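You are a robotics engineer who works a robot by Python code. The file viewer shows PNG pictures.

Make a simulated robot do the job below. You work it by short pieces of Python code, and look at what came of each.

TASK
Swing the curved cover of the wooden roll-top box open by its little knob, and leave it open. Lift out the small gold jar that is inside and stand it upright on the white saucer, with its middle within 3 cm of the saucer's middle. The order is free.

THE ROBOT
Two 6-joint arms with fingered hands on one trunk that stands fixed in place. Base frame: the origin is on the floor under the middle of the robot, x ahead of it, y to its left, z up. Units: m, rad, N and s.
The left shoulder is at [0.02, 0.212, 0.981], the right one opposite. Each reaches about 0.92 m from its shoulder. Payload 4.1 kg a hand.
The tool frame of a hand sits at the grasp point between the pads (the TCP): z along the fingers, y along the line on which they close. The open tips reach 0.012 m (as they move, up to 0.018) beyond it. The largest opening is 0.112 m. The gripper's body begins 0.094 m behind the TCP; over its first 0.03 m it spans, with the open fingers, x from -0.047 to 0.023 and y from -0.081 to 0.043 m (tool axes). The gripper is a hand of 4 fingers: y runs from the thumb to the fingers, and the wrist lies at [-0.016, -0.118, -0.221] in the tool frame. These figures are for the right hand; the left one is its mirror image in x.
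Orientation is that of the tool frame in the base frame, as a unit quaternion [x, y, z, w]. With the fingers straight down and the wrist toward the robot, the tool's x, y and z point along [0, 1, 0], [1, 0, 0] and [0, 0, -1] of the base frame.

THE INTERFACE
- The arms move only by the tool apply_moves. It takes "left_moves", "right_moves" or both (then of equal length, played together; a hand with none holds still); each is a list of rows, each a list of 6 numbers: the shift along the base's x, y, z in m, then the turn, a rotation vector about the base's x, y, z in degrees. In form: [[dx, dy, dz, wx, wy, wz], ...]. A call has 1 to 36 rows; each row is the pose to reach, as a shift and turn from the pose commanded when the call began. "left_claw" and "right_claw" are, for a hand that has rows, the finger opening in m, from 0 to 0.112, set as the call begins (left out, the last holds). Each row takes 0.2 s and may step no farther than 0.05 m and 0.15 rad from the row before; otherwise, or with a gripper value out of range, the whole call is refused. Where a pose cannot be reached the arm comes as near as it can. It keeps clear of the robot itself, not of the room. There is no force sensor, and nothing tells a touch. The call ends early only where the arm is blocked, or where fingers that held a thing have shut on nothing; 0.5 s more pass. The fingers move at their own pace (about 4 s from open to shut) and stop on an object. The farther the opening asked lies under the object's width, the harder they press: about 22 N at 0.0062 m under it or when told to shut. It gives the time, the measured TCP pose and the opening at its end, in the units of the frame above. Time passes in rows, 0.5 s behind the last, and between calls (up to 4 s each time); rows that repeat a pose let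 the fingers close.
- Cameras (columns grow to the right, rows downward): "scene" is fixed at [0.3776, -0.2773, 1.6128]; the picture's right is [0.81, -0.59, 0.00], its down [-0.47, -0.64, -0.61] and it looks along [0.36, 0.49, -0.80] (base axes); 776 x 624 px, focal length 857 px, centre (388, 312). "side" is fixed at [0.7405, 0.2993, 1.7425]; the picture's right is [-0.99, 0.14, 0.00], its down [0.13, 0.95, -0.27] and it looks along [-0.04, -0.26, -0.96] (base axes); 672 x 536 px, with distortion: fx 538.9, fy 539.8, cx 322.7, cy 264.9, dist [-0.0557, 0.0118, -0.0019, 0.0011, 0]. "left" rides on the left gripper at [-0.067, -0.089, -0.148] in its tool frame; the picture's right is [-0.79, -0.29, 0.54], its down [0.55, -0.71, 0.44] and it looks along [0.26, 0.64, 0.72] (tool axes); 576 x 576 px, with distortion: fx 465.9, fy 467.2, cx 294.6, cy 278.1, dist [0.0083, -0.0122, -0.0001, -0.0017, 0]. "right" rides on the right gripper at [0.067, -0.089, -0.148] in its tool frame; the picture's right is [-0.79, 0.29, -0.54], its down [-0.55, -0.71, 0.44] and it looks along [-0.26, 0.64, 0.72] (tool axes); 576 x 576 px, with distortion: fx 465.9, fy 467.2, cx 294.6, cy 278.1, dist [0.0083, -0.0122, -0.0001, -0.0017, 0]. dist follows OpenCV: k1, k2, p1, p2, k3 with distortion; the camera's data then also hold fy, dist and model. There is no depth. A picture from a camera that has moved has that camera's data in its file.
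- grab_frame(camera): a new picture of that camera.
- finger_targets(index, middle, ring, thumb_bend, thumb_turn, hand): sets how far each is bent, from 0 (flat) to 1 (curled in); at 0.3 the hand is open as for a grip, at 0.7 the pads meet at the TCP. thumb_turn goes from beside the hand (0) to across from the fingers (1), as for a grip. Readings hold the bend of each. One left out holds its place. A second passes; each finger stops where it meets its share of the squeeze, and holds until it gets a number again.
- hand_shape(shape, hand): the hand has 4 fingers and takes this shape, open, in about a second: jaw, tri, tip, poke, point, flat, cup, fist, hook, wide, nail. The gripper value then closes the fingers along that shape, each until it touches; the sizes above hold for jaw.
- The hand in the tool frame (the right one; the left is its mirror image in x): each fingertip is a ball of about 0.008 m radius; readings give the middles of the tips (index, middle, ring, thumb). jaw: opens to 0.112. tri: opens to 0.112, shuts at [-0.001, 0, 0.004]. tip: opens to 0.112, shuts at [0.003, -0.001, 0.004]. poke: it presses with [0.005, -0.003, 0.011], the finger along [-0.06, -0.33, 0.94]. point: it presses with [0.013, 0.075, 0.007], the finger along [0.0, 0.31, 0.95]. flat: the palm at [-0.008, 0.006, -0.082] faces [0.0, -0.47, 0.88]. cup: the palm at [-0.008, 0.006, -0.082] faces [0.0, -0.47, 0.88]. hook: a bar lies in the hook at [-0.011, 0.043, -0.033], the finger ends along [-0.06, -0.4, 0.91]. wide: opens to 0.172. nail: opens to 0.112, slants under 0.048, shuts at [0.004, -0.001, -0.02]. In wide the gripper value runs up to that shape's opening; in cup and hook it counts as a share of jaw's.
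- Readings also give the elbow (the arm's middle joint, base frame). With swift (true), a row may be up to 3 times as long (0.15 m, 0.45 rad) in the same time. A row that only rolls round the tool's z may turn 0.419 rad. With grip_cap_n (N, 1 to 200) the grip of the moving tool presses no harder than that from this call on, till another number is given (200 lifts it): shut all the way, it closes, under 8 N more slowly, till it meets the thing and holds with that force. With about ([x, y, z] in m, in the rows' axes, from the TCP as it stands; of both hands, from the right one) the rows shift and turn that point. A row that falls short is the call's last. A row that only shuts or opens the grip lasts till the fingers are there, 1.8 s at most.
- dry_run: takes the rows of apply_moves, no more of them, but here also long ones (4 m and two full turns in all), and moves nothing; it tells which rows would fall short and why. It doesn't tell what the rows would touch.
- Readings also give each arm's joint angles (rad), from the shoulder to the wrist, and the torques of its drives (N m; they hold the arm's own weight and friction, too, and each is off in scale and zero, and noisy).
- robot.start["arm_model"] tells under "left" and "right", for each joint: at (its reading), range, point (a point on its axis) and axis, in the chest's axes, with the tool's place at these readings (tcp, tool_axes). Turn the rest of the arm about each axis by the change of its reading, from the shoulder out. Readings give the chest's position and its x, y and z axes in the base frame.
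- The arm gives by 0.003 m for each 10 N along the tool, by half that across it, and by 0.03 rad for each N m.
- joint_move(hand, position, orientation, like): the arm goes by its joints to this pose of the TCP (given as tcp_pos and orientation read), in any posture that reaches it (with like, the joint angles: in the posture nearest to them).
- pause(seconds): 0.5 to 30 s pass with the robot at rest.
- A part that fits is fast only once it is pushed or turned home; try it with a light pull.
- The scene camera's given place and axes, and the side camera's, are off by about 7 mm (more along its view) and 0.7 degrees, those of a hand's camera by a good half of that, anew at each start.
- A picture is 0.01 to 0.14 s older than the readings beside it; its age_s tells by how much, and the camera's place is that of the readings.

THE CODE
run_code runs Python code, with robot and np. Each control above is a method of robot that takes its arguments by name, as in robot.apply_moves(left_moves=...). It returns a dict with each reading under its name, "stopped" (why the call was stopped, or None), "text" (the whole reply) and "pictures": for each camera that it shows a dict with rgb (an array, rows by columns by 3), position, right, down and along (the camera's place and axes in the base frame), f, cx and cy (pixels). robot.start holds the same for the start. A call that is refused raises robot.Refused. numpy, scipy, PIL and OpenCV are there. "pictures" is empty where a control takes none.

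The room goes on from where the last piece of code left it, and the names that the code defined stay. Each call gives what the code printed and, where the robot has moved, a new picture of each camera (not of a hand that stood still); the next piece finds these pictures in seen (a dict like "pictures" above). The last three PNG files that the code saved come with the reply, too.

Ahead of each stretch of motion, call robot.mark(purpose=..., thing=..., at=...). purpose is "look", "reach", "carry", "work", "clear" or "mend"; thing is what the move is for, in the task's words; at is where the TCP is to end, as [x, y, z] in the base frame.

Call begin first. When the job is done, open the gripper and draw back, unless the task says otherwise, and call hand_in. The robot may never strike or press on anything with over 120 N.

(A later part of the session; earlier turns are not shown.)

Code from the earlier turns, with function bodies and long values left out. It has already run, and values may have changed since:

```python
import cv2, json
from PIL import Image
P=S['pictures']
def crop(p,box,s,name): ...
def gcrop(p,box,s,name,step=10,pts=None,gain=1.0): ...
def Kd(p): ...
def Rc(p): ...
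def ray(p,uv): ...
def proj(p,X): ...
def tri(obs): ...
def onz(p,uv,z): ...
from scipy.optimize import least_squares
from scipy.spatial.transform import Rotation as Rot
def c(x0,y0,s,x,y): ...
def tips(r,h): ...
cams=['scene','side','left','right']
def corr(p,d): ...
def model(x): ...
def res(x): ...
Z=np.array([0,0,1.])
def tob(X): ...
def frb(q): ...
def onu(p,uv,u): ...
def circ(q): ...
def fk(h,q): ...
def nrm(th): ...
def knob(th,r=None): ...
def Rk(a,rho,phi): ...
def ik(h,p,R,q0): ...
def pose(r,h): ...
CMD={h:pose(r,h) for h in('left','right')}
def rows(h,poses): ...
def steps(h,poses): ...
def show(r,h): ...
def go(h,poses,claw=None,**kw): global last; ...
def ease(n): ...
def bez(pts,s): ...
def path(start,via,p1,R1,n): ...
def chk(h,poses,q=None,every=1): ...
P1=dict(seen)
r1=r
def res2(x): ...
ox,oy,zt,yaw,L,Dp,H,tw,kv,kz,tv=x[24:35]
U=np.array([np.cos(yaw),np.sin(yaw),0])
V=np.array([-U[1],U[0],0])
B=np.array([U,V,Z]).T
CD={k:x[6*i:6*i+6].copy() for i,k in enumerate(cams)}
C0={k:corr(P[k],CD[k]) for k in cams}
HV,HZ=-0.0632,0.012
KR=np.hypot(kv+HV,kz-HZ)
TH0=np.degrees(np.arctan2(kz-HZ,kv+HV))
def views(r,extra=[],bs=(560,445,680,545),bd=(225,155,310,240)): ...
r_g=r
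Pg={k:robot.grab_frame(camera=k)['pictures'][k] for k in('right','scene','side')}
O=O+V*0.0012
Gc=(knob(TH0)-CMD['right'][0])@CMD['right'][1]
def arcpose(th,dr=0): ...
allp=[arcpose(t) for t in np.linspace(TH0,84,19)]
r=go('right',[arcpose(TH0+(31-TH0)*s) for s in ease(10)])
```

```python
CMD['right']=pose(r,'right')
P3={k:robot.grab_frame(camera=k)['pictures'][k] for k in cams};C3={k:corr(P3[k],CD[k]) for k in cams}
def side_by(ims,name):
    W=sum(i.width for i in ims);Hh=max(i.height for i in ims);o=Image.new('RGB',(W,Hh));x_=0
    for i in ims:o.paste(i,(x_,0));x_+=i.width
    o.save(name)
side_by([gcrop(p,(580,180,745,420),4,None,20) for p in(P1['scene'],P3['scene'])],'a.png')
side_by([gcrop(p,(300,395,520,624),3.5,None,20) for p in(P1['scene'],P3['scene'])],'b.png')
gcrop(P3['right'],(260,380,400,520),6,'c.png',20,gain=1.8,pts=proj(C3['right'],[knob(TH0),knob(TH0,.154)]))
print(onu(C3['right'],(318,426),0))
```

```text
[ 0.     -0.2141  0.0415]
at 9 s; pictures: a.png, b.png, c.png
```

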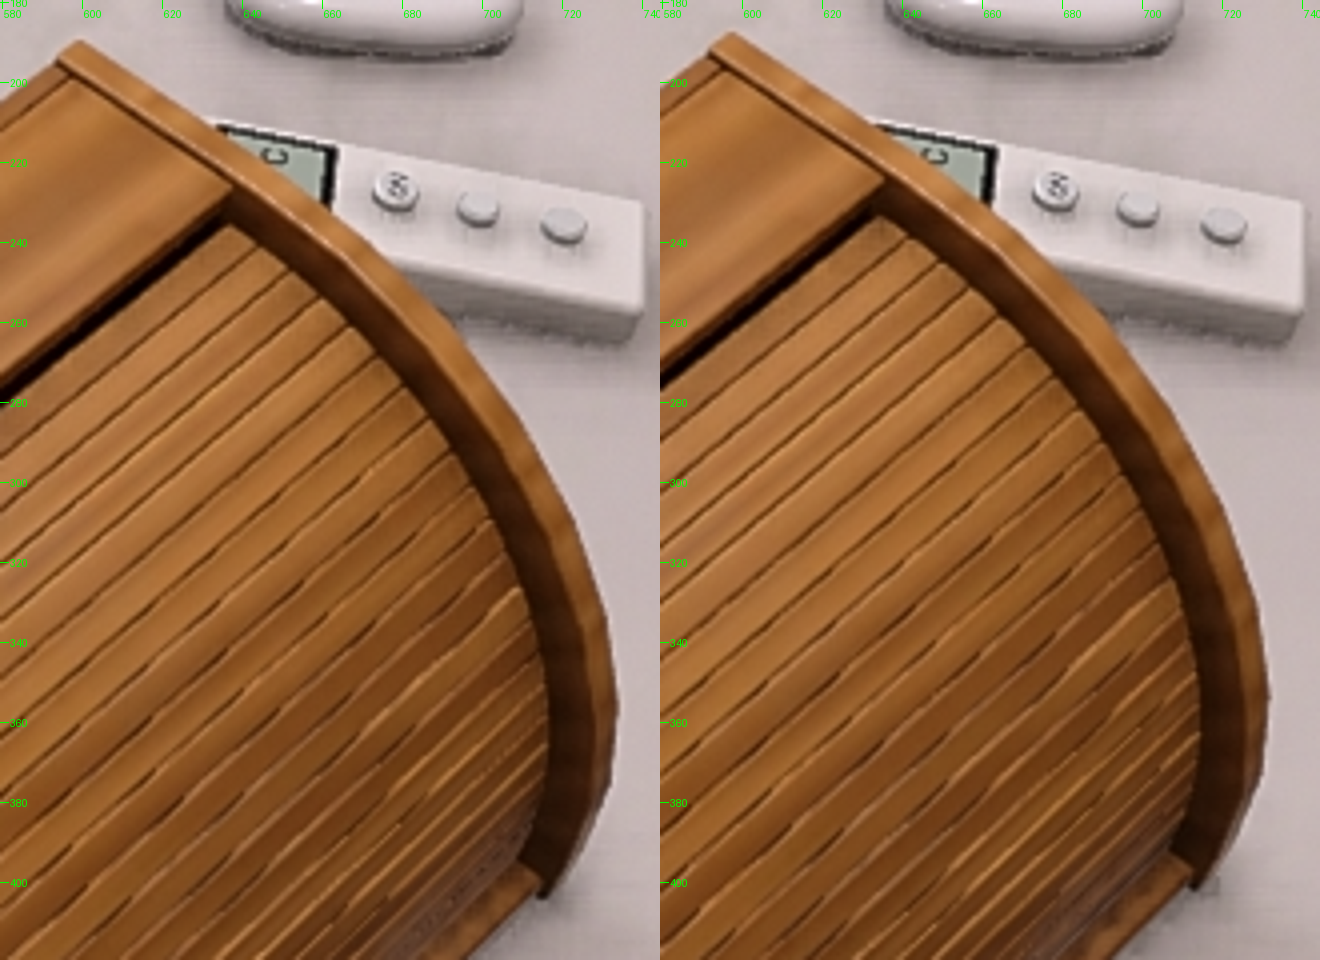

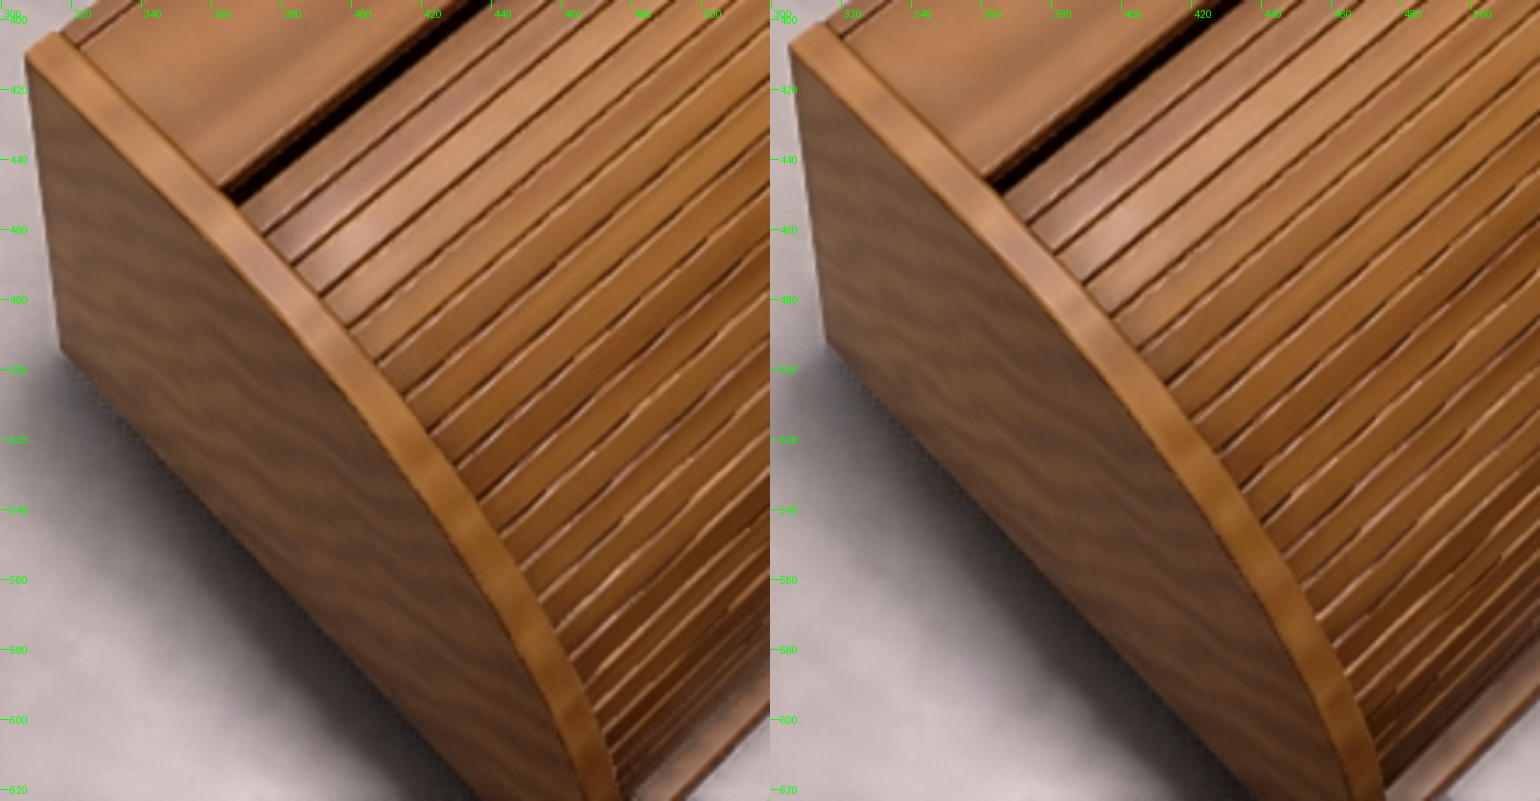

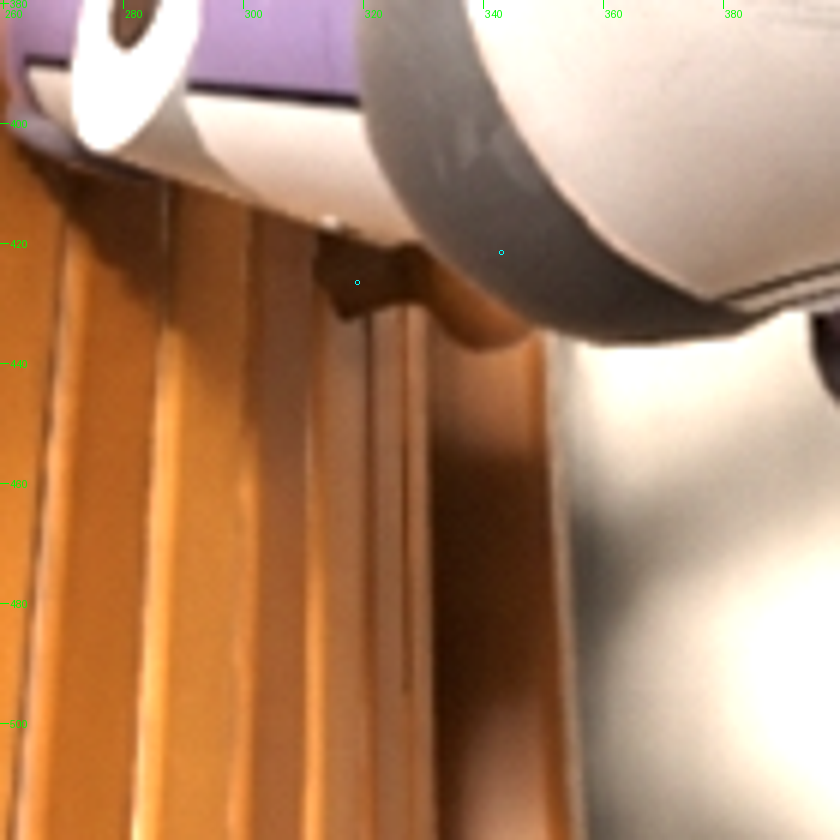

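```python
O0=np.array([ox,oy,zt]);yaw0=yaw
def gray(p):return cv2.GaussianBlur(cv2.cvtColor(np.asarray(p['rgb']).astype(np.uint8),cv2.COLOR_RGB2GRAY),(0,0),0.8)
def track(pa,pb,uv,w=15,guess=None):
    a=np.float32(uv).reshape(-1,1,2)
    g=a.copy() if guess is None else np.float32(guess).reshape(-1,1,2)
    n,st,e=cv2.calcOpticalFlowPyrLK(gray(pa),gray(pb),a,g,winSize=(w,w),maxLevel=1,flags=cv2.OPTFLOW_USE_INITIAL_FLOW,criteria=(3,60,.001));return n[:,0]
FE={'A':[-L/2,0,H],'C':[L/2,0,H],'B':[-L/2,0,0],'F':[L/2-tw,-Dp,0]}
def setbox(d):
    global O,U,V,B,BD
    BD=np.array(d);y_=yaw0+d[2];U=np.array([np.cos(y_),np.sin(y_),0]);V=np.array([-U[1],U[0],0]);O=O0+[d[0],d[1],0];B=np.array([U,V,Z]).T
BD=np.zeros(3)
def locate(Pn,use=(('scene','A'),('scene','C'),('scene','F'),('side','A'),('side','C'))):
    prev=BD.copy();g=[proj(C0[k],frb(FE[f]))[0] for k,f in use]
    setbox([0,0,0]);ob=[(k,f,track(P[k],Pn[k],proj(C0[k],frb(FE[f]))[0],guess=gi)[0]) for (k,f),gi in zip(use,g)]
    def f_(d):
        setbox(d);return np.concatenate([proj(C0[k],frb(FE[f]))[0]-uv for k,f,uv in ob])
    s=least_squares(f_,prev,x_scale=.01,loss='soft_l1',f_scale=.3);setbox(s.x);print('box shift',s.x[:2],np.degrees(s.x[2]),np.round(s.fun,2))
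locate(Pg);print('knob in tool at grip',(knob(TH0)-pose(r_g,'right')[0])@pose(r_g,'right')[1])
def polar(Xp):
    q=tob(Xp);q=np.atleast_2d(q);return np.c_[q[:,0],np.hypot(q[:,1]-HV,q[:,2]-HZ),np.degrees(np.arctan2(q[:,2]-HZ,HV-q[:,1]))]
print(polar(tips(r_g,'right')))
locate(P3);print(polar(tips(r,'right')))
def Rq(th,d,phi,rho):
    z=-nrm(th+d);R=np.array([np.cross(U,z),U,z]).T
    return R@Rot.from_euler('x',-phi,degrees=True).as_matrix()@Rot.from_euler('z',-rho,degrees=True).as_matrix()
tp=np.array([[.0069,.0131,.0023],[-.011,.0109,.0012],[.0003,-.0109,.0013]]);Gk=np.array([-.001,.0025,.002])
for rho in(-30,-40,-50):
  for d in(4,10,16):
    for phi in range(10,40):
        R=Rq(TH0,d,phi,rho);p=knob(TH0)-R@Gk;q,e=ik('right',p,R,r1['right_joint angles'])
        if e<1e-4 and q[3]>.52:
            print(rho,d,phi,np.round(q,2),'tips r',polar(p+tp@R.T)[:,1]-KR,'kn',tob(p+R@[-.034,.022,-.035])[1:],tob(p+R@[-.011,.05,-.035])[1:]);break
```

```text
box shift [0.0003 0.0007] 0.3080548057435449 [ 0.08  0.06  0.   -0.   -0.02  0.29 -0.08  0.1   0.03  0.4 ]
knob in tool at grip [-0.0004  0.0034  0.0047]
[[ 0.0094  0.1694 13.2682]
 [ 0.0046  0.1741  7.6763]
 [-0.0491  0.2239  9.2   ]
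 [-0.0145  0.1641 11.6908]]
box shift [0.0004 0.0033] 0.02926287393481284 [ 0.01  0.04  0.08  0.21  0.17 -0.02 -0.02  0.16  0.2   0.51]
[[ 0.0042  0.1659 28.4703]
 [ 0.0007  0.1683 22.7428]
 [-0.0385  0.2128 23.1431]
 [-0.0091  0.1648 26.6581]]
-30 4 18 [0.1  1.37 0.   0.55 0.91 0.63 0.22] tips r [ 0.0037  0.0028 -0.0031] kn [-0.2698  0.0151] [-0.279   0.0237]
-30 10 16 [0.07 1.35 0.   0.55 0.76 0.62 0.28] tips r [ 0.003   0.0041 -0.0035] kn [-0.2729  0.02  ] [-0.28   0.029]
-30 16 14 [0.04 1.34 0.   0.54 0.6  0.62 0.35] tips r [ 0.0024  0.0052 -0.0039] kn [-0.2753  0.0252] [-0.2804  0.0344]
-40 4 19 [0.07 1.35 0.   0.56 0.72 0.64 0.54] tips r [ 0.0041  0.0022 -0.0028] kn [-0.2674  0.015 ] [-0.2789  0.0177]
-40 10 17 [0.04 1.34 0.   0.55 0.57 0.64 0.6 ] tips r [ 0.0036  0.0035 -0.0035] kn [-0.2707  0.0197] [-0.2807  0.0231]
-40 16 15 [0.01 1.34 0.   0.55 0.41 0.64 0.67] tips r [ 0.0032  0.0048 -0.0041] kn [-0.2734  0.0248] [-0.2819  0.0287]
-50 4 21 [0.04 1.35 0.   0.55 0.56 0.67 0.84] tips r [ 0.0046  0.0013 -0.0025] kn [-0.2641  0.0159] [-0.2782  0.0127]
-50 10 19 [0.01 1.34 0.   0.55 0.41 0.67 0.9 ] tips r [ 0.0044  0.0027 -0.0034] kn [-0.2676  0.0203] [-0.2808  0.0182]
-50 16 17 [-0.02  1.34  0.    0.54  0.26  0.68  0.96] tips r [ 0.0042  0.0041 -0.0042] kn [-0.2705  0.0252] [-0.2828  0.0239]
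at 9 s; pictures: none, as the robot has not moved
```

```python
Cg={k:corr(Pg[k],CD[k]) for k in Pg};pgm,Rgm=pose(r_g,'right')
ms=proj(Cg['scene'],pgm)[0].astype(int)-60;md=proj(Cg['side'],pgm)[0].astype(int)-42
for n,a,b in(('ring pip',(721,645),(350,211)),('index pip',(780,377),(243,224)),('thumb ip',(361,513),(555,340))):
    Y,e=tri([(Cg['scene'],c(*ms,7,*a)),(Cg['side'],c(*md,10,*b))]);print(n,(Y-pgm)@Rgm,e)
print([tob(onz(C0['scene'],a,zt)) for a in[(635,552),(680,501)]])
for th in(11,25,40,55,70,82):
    best=[]
    for d in range(-20,13,4):
        for phi in range(8,30):
            R=Rq(th,d,phi,-42);p=knob(th)-R@Gk;q,e=ik('right',p,R,[0,1.3,0,.7,.3,.6,.6])
            if e<1e-4 and q[3]>.58:best.append((round(np.hypot(d,phi),1),d,phi,np.round(q,2)));break
    print(th);[print('   ',b) for b in sorted(best,key=lambda b:b[0])[:4]]
```

```text
ring pip [-0.0228  0.0211 -0.0397] [array([ 0., -0.]), array([0., 0.])]
index pip [ 0.0193  0.0348 -0.0372] [array([ 0.2, -0.1]), array([0.1, 0.1])]
thumb ip [ 0.009  -0.0234 -0.0188] [array([ 0.3, -0.1]), array([0.1, 0.1])]
[array([-0.0131, -0.2779,  0.    ]), array([ 0.0696, -0.2758,  0.    ])]
11
    (np.float64(20.4), 4, 20, array([0.06, 1.34, 0.  , 0.59, 0.69, 0.62, 0.59]))
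    (np.float64(20.6), 8, 19, array([0.04, 1.33, 0.  , 0.6 , 0.6 , 0.6 , 0.63]))
    (np.float64(21.6), 12, 18, array([0.02, 1.32, 0.  , 0.61, 0.5 , 0.58, 0.67]))
    (np.float64(22.0), 0, 22, array([0.08, 1.34, 0.  , 0.61, 0.81, 0.61, 0.54]))
25
    (np.float64(15.5), 4, 15, array([-0.05,  1.26,  0.  ,  0.62,  0.29,  0.63,  0.82]))
    (np.float64(16.0), 0, 16, array([-0.03,  1.26,  0.  ,  0.62,  0.39,  0.63,  0.77]))
    (np.float64(16.1), 8, 14, array([-0.07,  1.26,  0.  ,  0.63,  0.18,  0.63,  0.87]))
    (np.float64(17.5), -4, 17, array([-0.01,  1.27,  0.  ,  0.61,  0.49,  0.64,  0.73]))
40
    (np.float64(11.7), 4, 11, array([-0.18,  1.23,  0.  ,  0.6 , -0.14,  0.73,  1.07]))
    (np.float64(12.0), 0, 12, array([-0.16,  1.22,  0.  ,  0.63, -0.05,  0.69,  1.03]))
    (np.float64(12.6), -4, 12, array([-0.14,  1.24,  0.  ,  0.58,  0.06,  0.72,  0.98]))
    (np.float64(13.6), 8, 11, array([-0.2 ,  1.22,  0.  ,  0.64, -0.25,  0.71,  1.13]))
55
    (np.float64(11.0), 0, 11, array([-0.3 ,  1.22,  0.  ,  0.62, -0.45,  0.78,  1.28]))
    (np.float64(11.7), -4, 11, array([-0.28,  1.22,  0.  ,  0.61, -0.35,  0.77,  1.23]))
    (np.float64(11.7), 4, 11, array([-0.31,  1.23,  0.  ,  0.63, -0.54,  0.79,  1.32]))
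    (np.float64(13.6), -8, 11, array([-0.26,  1.22,  0.  ,  0.59, -0.25,  0.77,  1.18]))
70
    (np.float64(13.6), -4, 13, array([-0.41,  1.26,  0.  ,  0.62, -0.74,  0.85,  1.47]))
    (np.float64(14.0), 0, 14, array([-0.42,  1.25,  0.  ,  0.68, -0.85,  0.84,  1.55]))
    (np.float64(14.6), 4, 14, array([-0.44,  1.27,  0.  ,  0.64, -0.91,  0.89,  1.55]))
    (np.float64(15.3), -8, 13, array([-0.39,  1.23,  0.  ,  0.65, -0.67,  0.81,  1.46]))
82
    (np.float64(17.5), -4, 17, array([-0.5 ,  1.31,  0.  ,  0.63, -1.03,  0.93,  1.66]))
    (np.float64(17.9), -8, 16, array([-0.49,  1.31,  0.  ,  0.59, -0.94,  0.92,  1.61]))
    (np.float64(18.0), 0, 18, array([-0.51,  1.32,  0.  ,  0.66, -1.12,  0.94,  1.7 ]))
    (np.float64(19.4), 4, 19, array([-0.52,  1.33,  0.  ,  0.68, -1.21,  0.96,  1.74]))
at 9 s; pictures: none, as the robot has not moved
```

```python
dl,ph,ro=7,19,-42
Gk=np.array([-.0015,.002,.003])
R1=Rq(TH0,dl,ph,ro);pg=knob(TH0)-R1@Gk
an=np.linspace(0,2*np.pi,24)
def disc(x_,y_,z_,r_=.0095):return np.c_[np.full(24,x_),y_+r_*np.cos(an),z_+r_*np.sin(an)]
for n,D in(('ring',disc(-.045,.028,-.042)),('mid',disc(-.022,.05,-.04)),('palm',disc(-.052,.02,-.085,.015))):
    q=tob(pg+D@R1.T);print(n,q[q[:,2].argmin()])
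to=np.array([[.008,.018,.004],[-.011,.018,.004],[0,-.018,.004]])
print(polar(pg+to@R1.T),tob(pg+to@R1.T));print(polar(pg+tp@R1.T))
chk('right',[(knob(t)-Rq(t,dl,ph,ro)@Gk,Rq(t,dl,ph,ro)) for t in np.linspace(TH0,84,10)])
pre=pg-R1[:,2]*.018+Z*.002
p0=CMD['right'][0]
ps=path(CMD['right'],[p0+nrm(27)*.035-U*.008,pre+nrm(TH0)*.012+Z*.02-U*.006],pre,R1,10)
print(steps('right',ps));chk('right',ps)
for p,R in ps:print(np.linalg.norm(p+to@R.T-knob(TH0),axis=1),polar(p+to@R.T)[:,1])
```

```text
ring [-0.0166 -0.2777  0.0019]
mid [ 0.0141 -0.285   0.0067]
palm [-0.0364 -0.3125  0.0099]
[[ 0.0176  0.1711  9.828 ]
 [ 0.0056  0.1696  4.9026]
 [-0.0128  0.159  15.7864]] [[ 0.0176 -0.2318  0.0412]
 [ 0.0056 -0.2321  0.0265]
 [-0.0128 -0.2163  0.0553]]
[[ 0.0129  0.1709 10.6536]
 [-0.0003  0.1695  6.5385]
 [-0.0085  0.1636 14.2559]]
0 [-0.0014 -0.2277  0.0463] [0.05 1.34 0.   0.58 0.62 0.62 0.62] 0.0 wr [ 0.6519 -0.273   0.9121]
1 [-0.0014 -0.2212  0.0692] [-0.02  1.24  0.    0.72  0.41  0.51  0.74] 0.0 wr [ 0.6489 -0.2485  0.9548]
2 [-0.0014 -0.2115  0.091 ] [-0.1   1.17  0.    0.86  0.11  0.41  0.96] 0.0 wr [ 0.6451 -0.2183  0.9935]
3 [-0.0014 -0.1988  0.1112] [-0.17  1.11  0.    1.   -0.32  0.33  1.32] 0.0 wr [ 0.6407 -0.183   1.0275]
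4 [-0.0014 -0.1835  0.1293] [-0.22  1.08  0.    1.11 -0.79  0.34  1.72] 0.0 wr [ 0.6358 -0.1432  1.0562]
5 [-0.0014 -0.1657  0.1452] [-0.27  1.08  0.    1.12 -1.03  0.45  1.89] 0.0 wr [ 0.6304 -0.0998  1.0789]
6 [-0.0014 -0.1458  0.1583] [-0.34  1.1   0.    1.07 -1.14  0.59  1.93] 0.0 wr [ 0.6247 -0.0537  1.0952]
7 [-0.0014 -0.1243  0.1685] [-0.41  1.16  0.    0.98 -1.2   0.73  1.9 ] 0.0 wr [ 0.6188 -0.0057  1.1048]
8 [-0.0014 -0.1015  0.1756] [-0.48  1.25  0.    0.82 -1.23  0.88  1.82] 0.0 wr [0.6127 0.0431 1.1074]
9 [-0.0014 -0.078   0.1794] [-0.54  1.45  0.    0.44 -1.2   1.06  1.59] 0.0008 wr [0.6057 0.0912 1.1026]
(np.float64(0.008323432343555693), 0.11211418207550934)
0 [-0.0051 -0.2183  0.0902] [ 0.    1.22  0.    0.69  0.7   0.51 -0.18] 0.0 wr [ 0.6456 -0.2577  0.9628]
1 [-0.0068 -0.225   0.0923] [ 0.01  1.21  0.    0.69  0.69  0.53 -0.11] 0.0 wr [ 0.6451 -0.2652  0.9646]
2 [-0.0086 -0.2328  0.0929] [ 0.02  1.21  0.    0.69  0.67  0.55 -0.02] 0.0 wr [ 0.6447 -0.274   0.9645]
3 [-0.0101 -0.2399  0.0906] [0.04 1.21 0.   0.68 0.66 0.57 0.09] 0.0 wr [ 0.6444 -0.2823  0.9614]
4 [-0.011  -0.2453  0.0853] [0.05 1.22 0.   0.67 0.65 0.58 0.2 ] 0.0 wr [ 0.6446 -0.2886  0.9551]
5 [-0.011  -0.2481  0.0777] [0.06 1.24 0.   0.66 0.65 0.6  0.31] 0.0 wr [ 0.645  -0.2924  0.9465]
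6 [-0.0103 -0.2486  0.0694] [0.07 1.26 0.   0.64 0.64 0.61 0.41] 0.0 wr [ 0.6458 -0.2936  0.9372]
7 [-0.0092 -0.2472  0.0619] [0.07 1.28 0.   0.63 0.64 0.63 0.5 ] 0.0 wr [ 0.6468 -0.2927  0.9288]
8 [-0.008  -0.2453  0.0564] [0.07 1.29 0.   0.62 0.63 0.63 0.56] 0.0 wr [ 0.6476 -0.2911  0.9225]
9 [-0.0073 -0.2439  0.0535] [0.07 1.3  0.   0.61 0.63 0.64 0.6 ] 0.0 wr [ 0.6481 -0.2898  0.9193]
[0.054  0.038  0.0516] [0.173  0.1771 0.1653]
[0.0542 0.0393 0.0535] [0.1803 0.1838 0.1721]
[0.0538 0.0403 0.0551] [0.188  0.1906 0.1793]
[0.0518 0.04   0.055 ] [0.194  0.1958 0.1848]
[0.0478 0.0378 0.0526] [0.1973 0.1983 0.1875]
[0.0422 0.0341 0.0478] [0.1978 0.198  0.1875]
[0.0361 0.03   0.0416] [0.1961 0.1956 0.1853]
[0.0308 0.0268 0.0354] [0.1931 0.192  0.1819]
[0.0272 0.025  0.0304] [0.1902 0.1885 0.1786]
[0.0255 0.0244 0.0277] [0.1883 0.1864 0.1766]
at 9 s; pictures: none, as the robot has not moved
```

```python
dl,ph,ro=11,17,-42
Gk=np.array([-.0015,.002,.003])
R1=Rq(TH0,dl,ph,ro);pg=knob(TH0)-R1@Gk
for n,D in(('ring',disc(-.045,.028,-.042)),('mid',disc(-.022,.048,-.04))):
    q=tob(pg+D@R1.T);print(n,q[q[:,2].argmin()])
pre=pg-R1[:,2]*.018+Z*.001
ps=path(CMD['right'],[p0+nrm(27)*.035-U*.008,pre+nrm(TH0)*.012+Z*.02-U*.006],pre,R1,10)
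chk('right',[ps[-1],(pg,R1)])
t=robot.dry_run(right_moves=rows('right',ps+[(pg,R1)]))['text'];print(t)
if t.startswith('every row'):
    robot.mark(purpose='mend',thing='little knob of the roll-top cover (grip it anew)',at=list(map(float,pg)))
    r=go('right',ps,claw=0.017)
    C2=views(r,[knob(TH0)])
    p,R=pose(r,'right');print('knob in tool',(knob(TH0)-p)@R)
```

```text
ring [-0.0153 -0.2809  0.0058]
mid [ 0.0142 -0.286   0.0118]
0 [-0.0066 -0.2435  0.0538] [0.05 1.31 0.   0.57 0.52 0.66 0.65] 0.0 wr [ 0.6546 -0.2853  0.9318]
1 [-0.0013 -0.2275  0.0464] [0.03 1.34 0.   0.54 0.51 0.65 0.67] 0.0 wr [ 0.6578 -0.2687  0.9244]
every row is in reach
right fingertips at the last pose, as now bent (base frame): [[0.809, -0.103, 0.795], [0.795, -0.105, 0.783], [0.757, -0.144, 0.803], [0.795, -0.101, 0.797]]
t 11.9 stopped None tcp [ 0.7958 -0.1215  0.8034] err [0.0009 0.0005 0.0017] rot err [ 0.0747 -0.015  -0.2958] w 0.0161
 tips [[0.0077, 0.0164, 0.0047], [-0.0116, 0.0156, 0.0041], [-0.0272, -0.0211, -0.0449], [-0.0002, -0.0168, 0.0028]] [0.63, 0.64, 0.94, 0.64, 1.0]
 q [0.047, 1.311, 0.0, 0.571, 0.517, 0.66, 0.66] tau [-9.53, -23.99, -0.21, -6.09, 0.1, -0.46, 0.09]
knob in tool [-0.0043  0.0029  0.0213]
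at 12 s; pictures: scene, right, side, a.png, b.png, c.png
```

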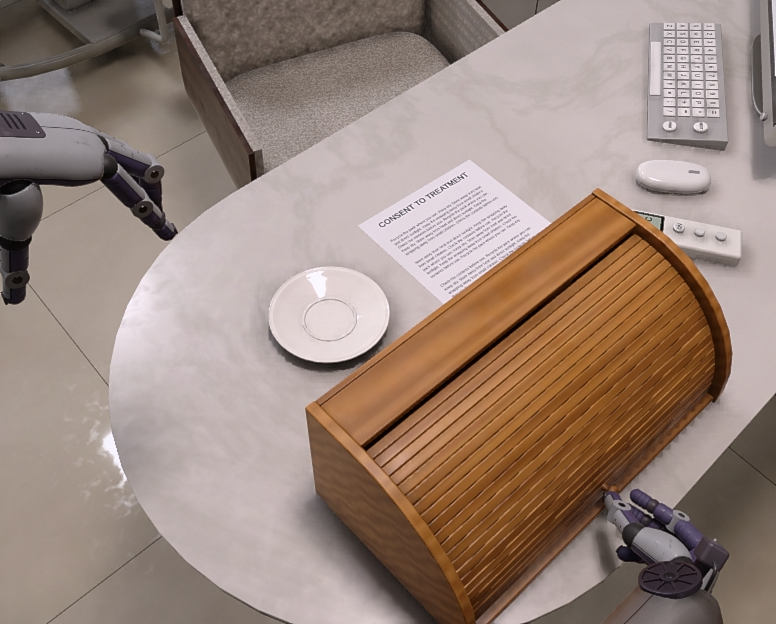

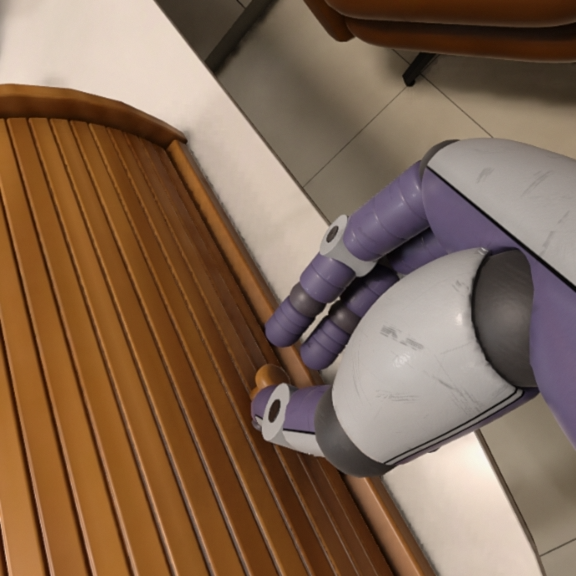

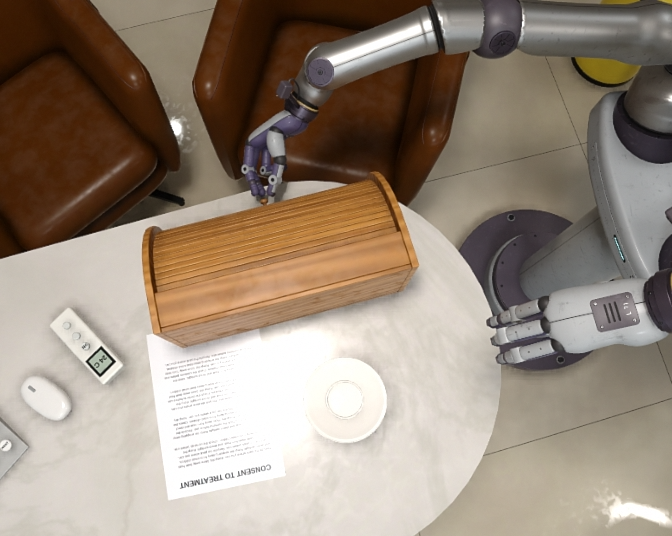

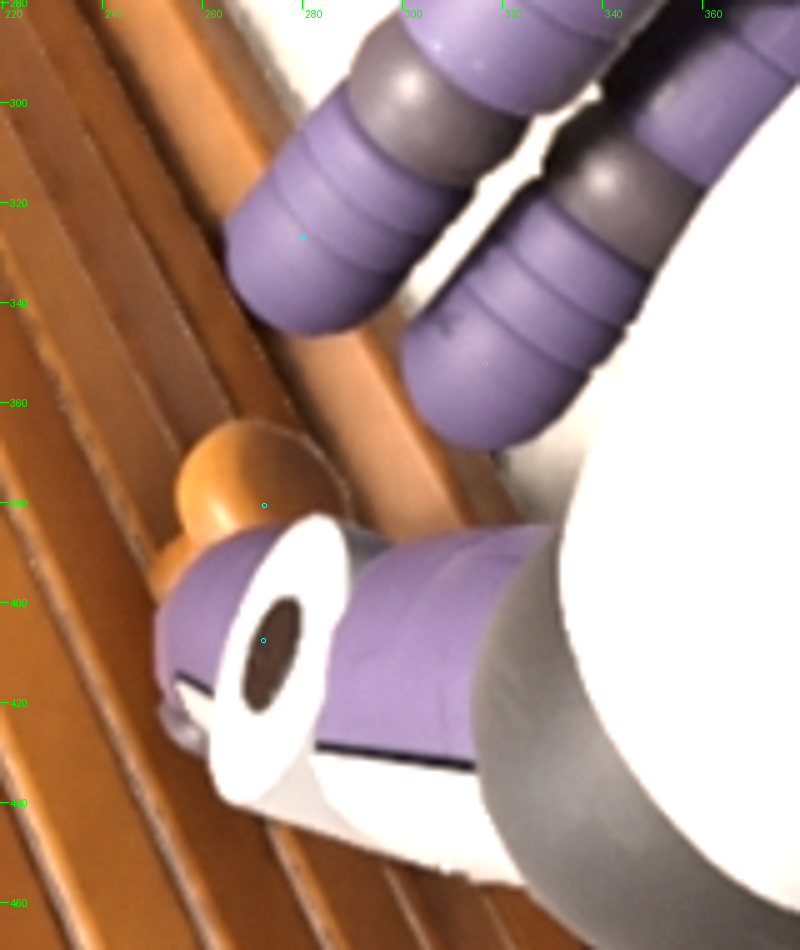

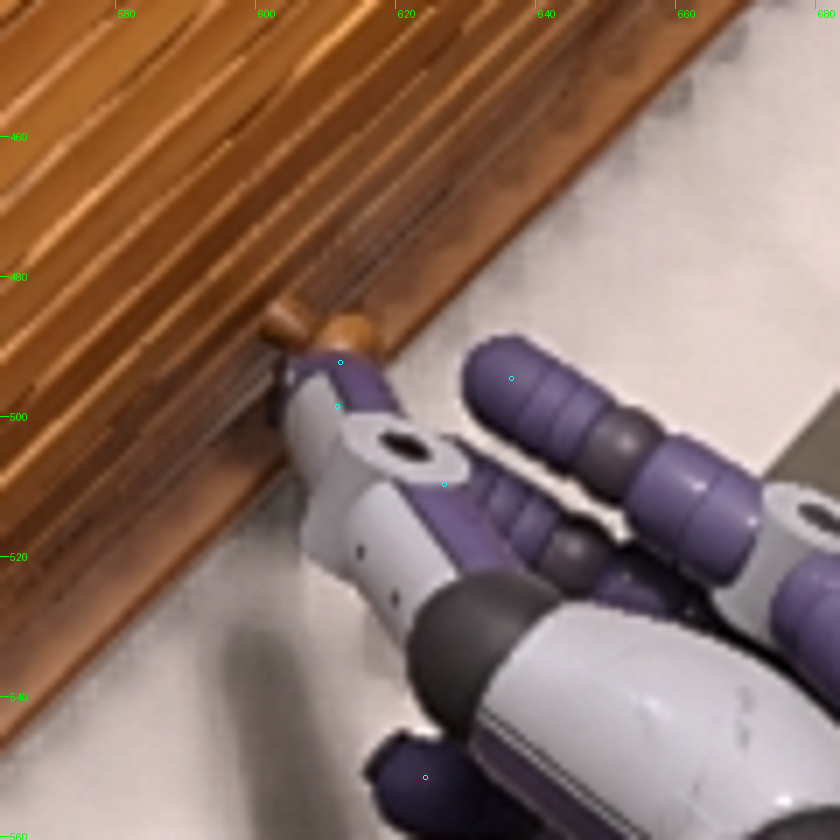

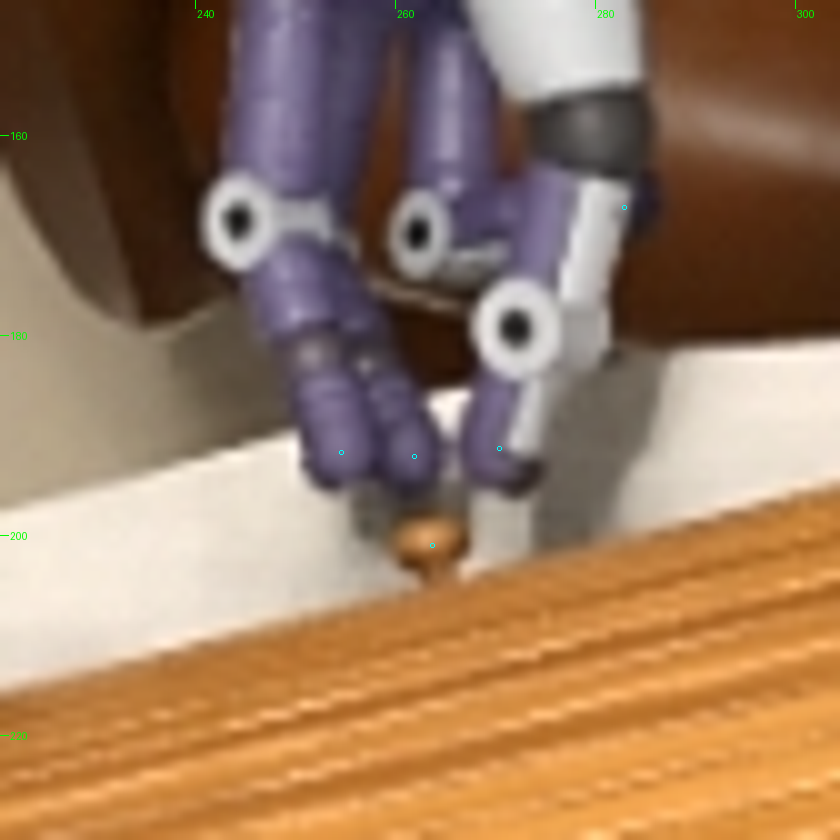

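```python
p1=CMD['right'][0]+R1@np.array([-.003,.0015,.0165])
r=go('right',path(CMD['right'],[],p1,R1,4))
p,R=pose(r,'right');print('knob in tool',(knob(TH0)-p)@R);print(polar(tips(r,'right')))
C2=views(r,[knob(TH0)]);locate({k:robot.grab_frame(camera=k)['pictures'][k] for k in('scene','side')})
```

```text
t 13.1 stopped None tcp [ 0.7969 -0.1083  0.7926] err [-0.0002 -0.0003 -0.0002] rot err [-0.031  -0.0365 -0.0659] w 0.0168
 tips [[0.0077, 0.0164, 0.0047], [-0.0116, 0.0156, 0.0041], [-0.0272, -0.0211, -0.0449], [-0.0002, -0.0168, 0.0028]] [0.63, 0.64, 0.94, 0.64, 1.0]
 q [0.033, 1.34, 0.0, 0.546, 0.511, 0.648, 0.668] tau [-10.57, -22.34, -0.27, -5.8, 0.25, -0.12, -0.07]
knob in tool [0.001  0.001  0.0051]
[[ 0.0151  0.1717  9.4031]
 [ 0.002   0.172   4.6616]
 [-0.0485  0.2036 11.137 ]
 [-0.0141  0.162  14.5197]]
box shift [0.0004 0.0034] 0.041972038859161655 [ 0.06  0.06  0.05  0.15  0.12  0.06 -0.04  0.23  0.19  0.6 ]
at 13 s; pictures: scene, right, side, a.png, b.png, c.png
```

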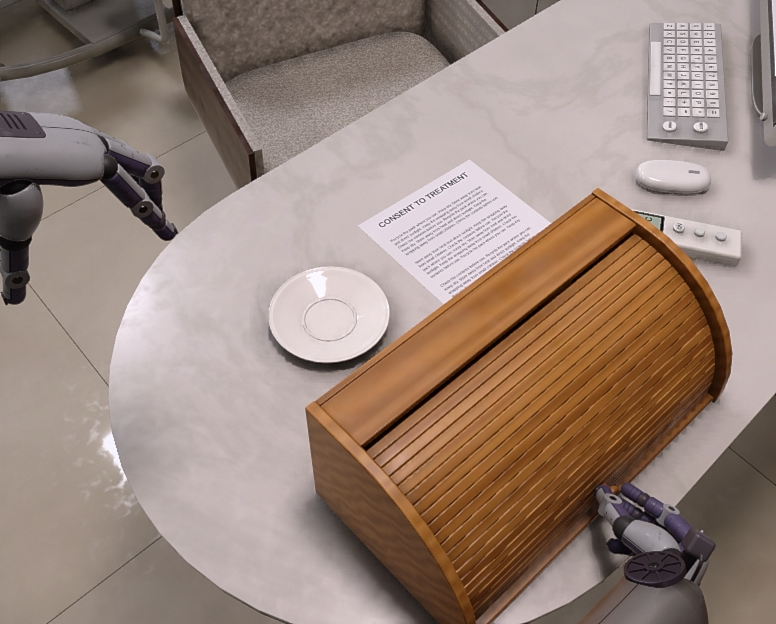

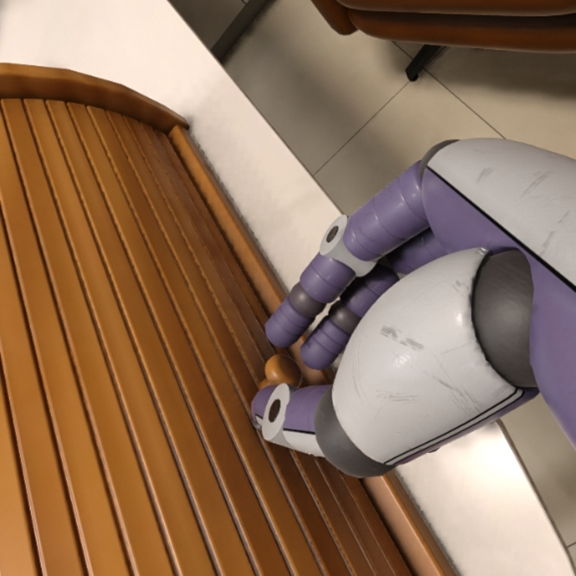

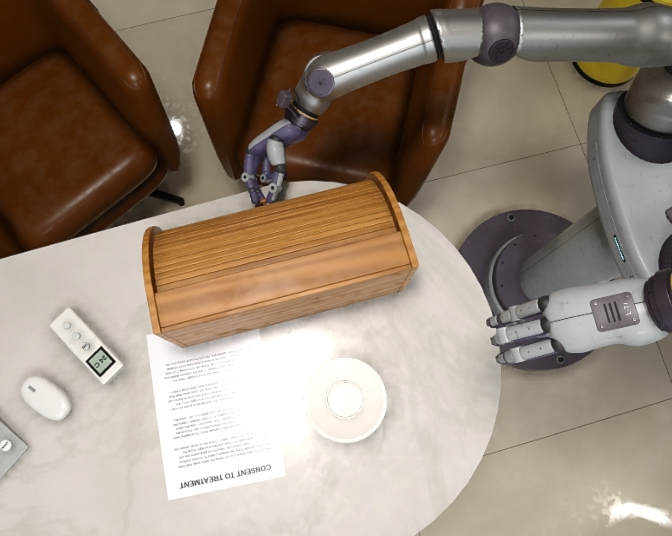

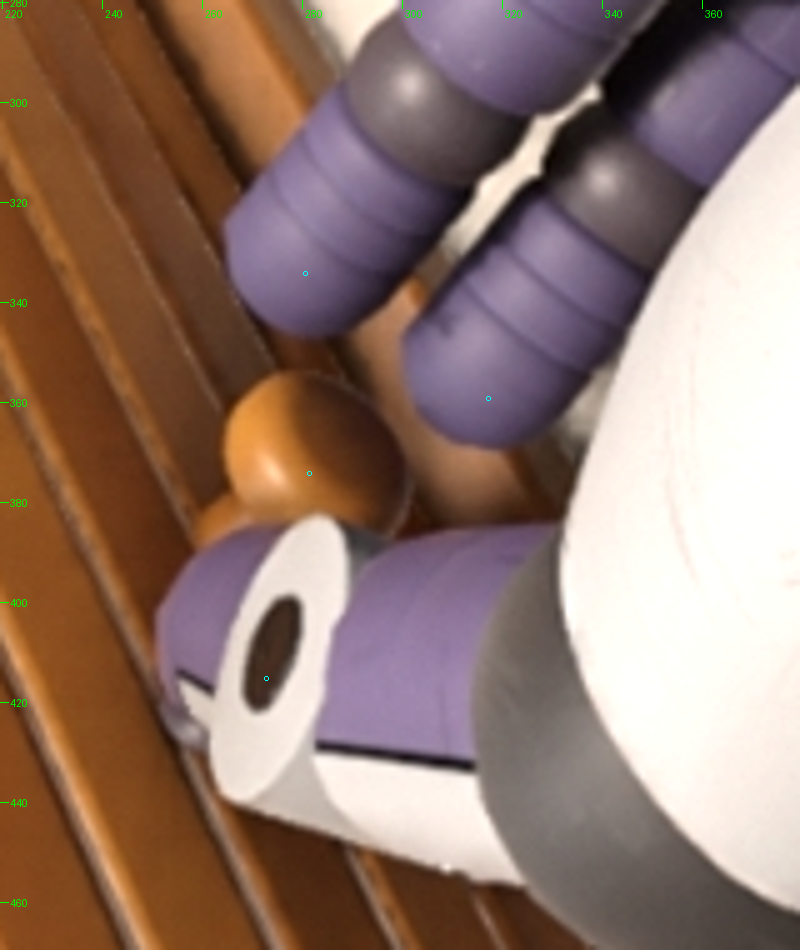

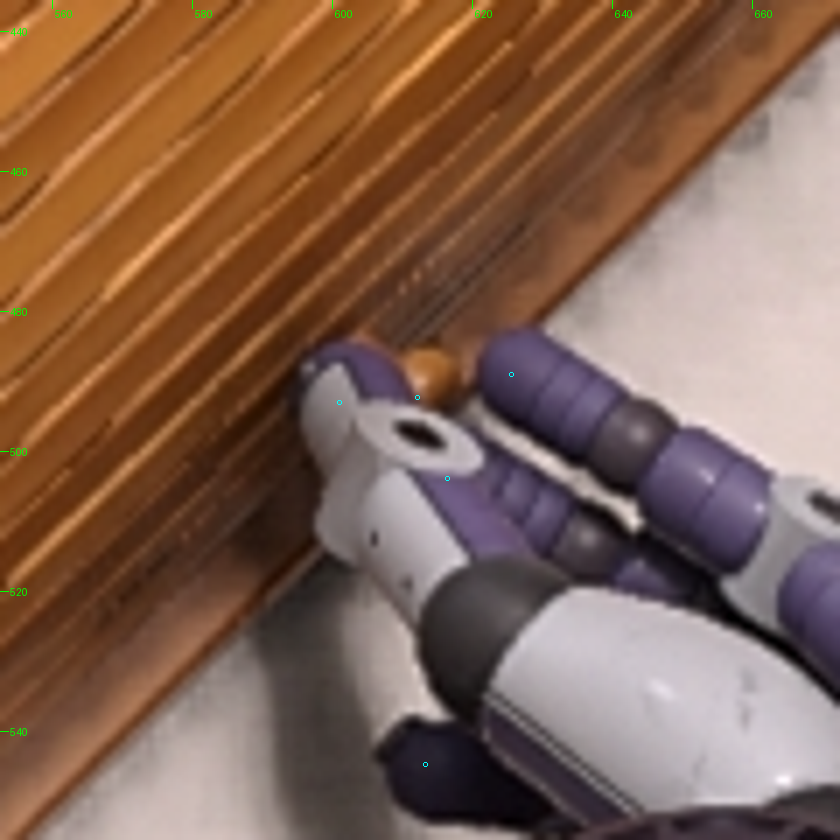

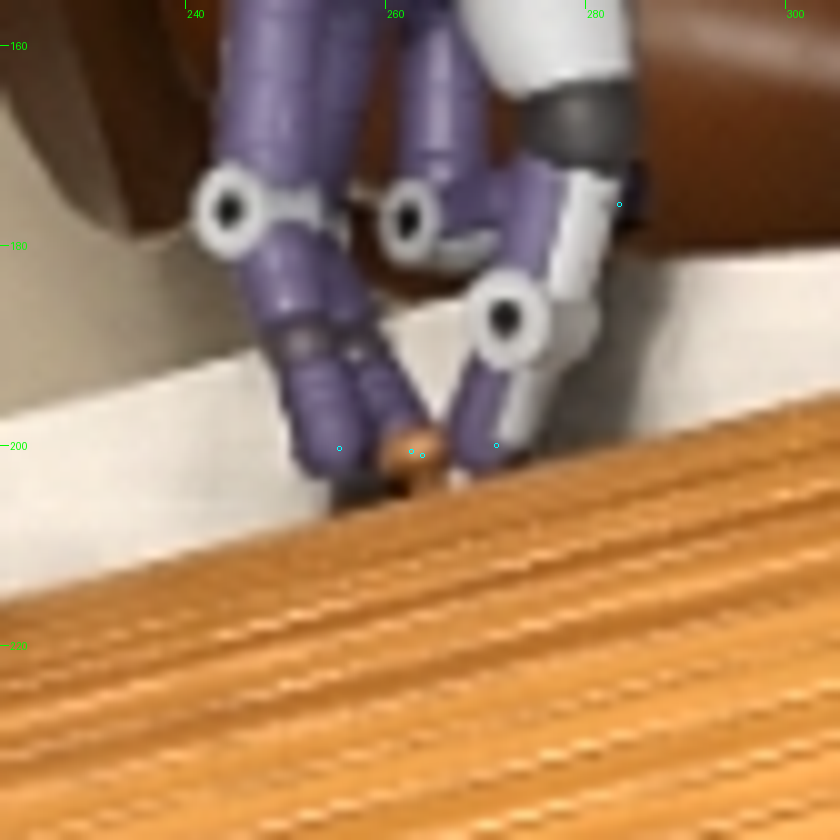

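```python
p1=CMD['right'][0]
d=R1@np.array([.0005,-.0005,.0027])
r=go('right',[(p1+d*.6,R1),(p1+d,R1)],claw=0.0,grip_cap_n=20)
C2=views(r,[knob(TH0)]);Pg2={k:robot.grab_frame(camera=k)['pictures'][k] for k in('scene','side','right')};locate(Pg2)
p,R=pose(r,'right');print('knob in tool',(knob(TH0)-p)@R,(knob(TH0)-CMD['right'][0])@R1);print(polar(tips(r,'right')));r_g2=r
```

```text
t 14.0 stopped None tcp [ 0.7975 -0.1083  0.7943] err [-0.     -0.0031  0.0018] rot err [ 0.1816 -0.0699 -0.1378] w 0.0116
 tips [[0.0073, 0.0116, 0.0045], [-0.0113, 0.0122, 0.004], [-0.0272, -0.0211, -0.0449], [0.0003, -0.014, 0.0035]] [0.67, 0.67, 0.94, 0.65, 1.0]
 q [0.031, 1.344, 0.0, 0.545, 0.51, 0.646, 0.67] tau [-12.5, -21.67, -0.32, -5.23, 0.44, 0.12, -0.06]
box shift [0.0004 0.0034] 0.05102491871528573 [ 0.1   0.02  0.01  0.12  0.08  0.12 -0.03  0.14  0.17  0.59]
knob in tool [-0.0006  0.0015  0.0058] [0.0003 0.0016 0.0023]
[[ 0.0118  0.1707 10.8465]
 [ 0.0002  0.171   5.9644]
 [-0.048   0.204  11.5522]
 [-0.0111  0.1629 14.5675]]
at 14 s; pictures: scene, right, side, a.png, b.png, c.png
```

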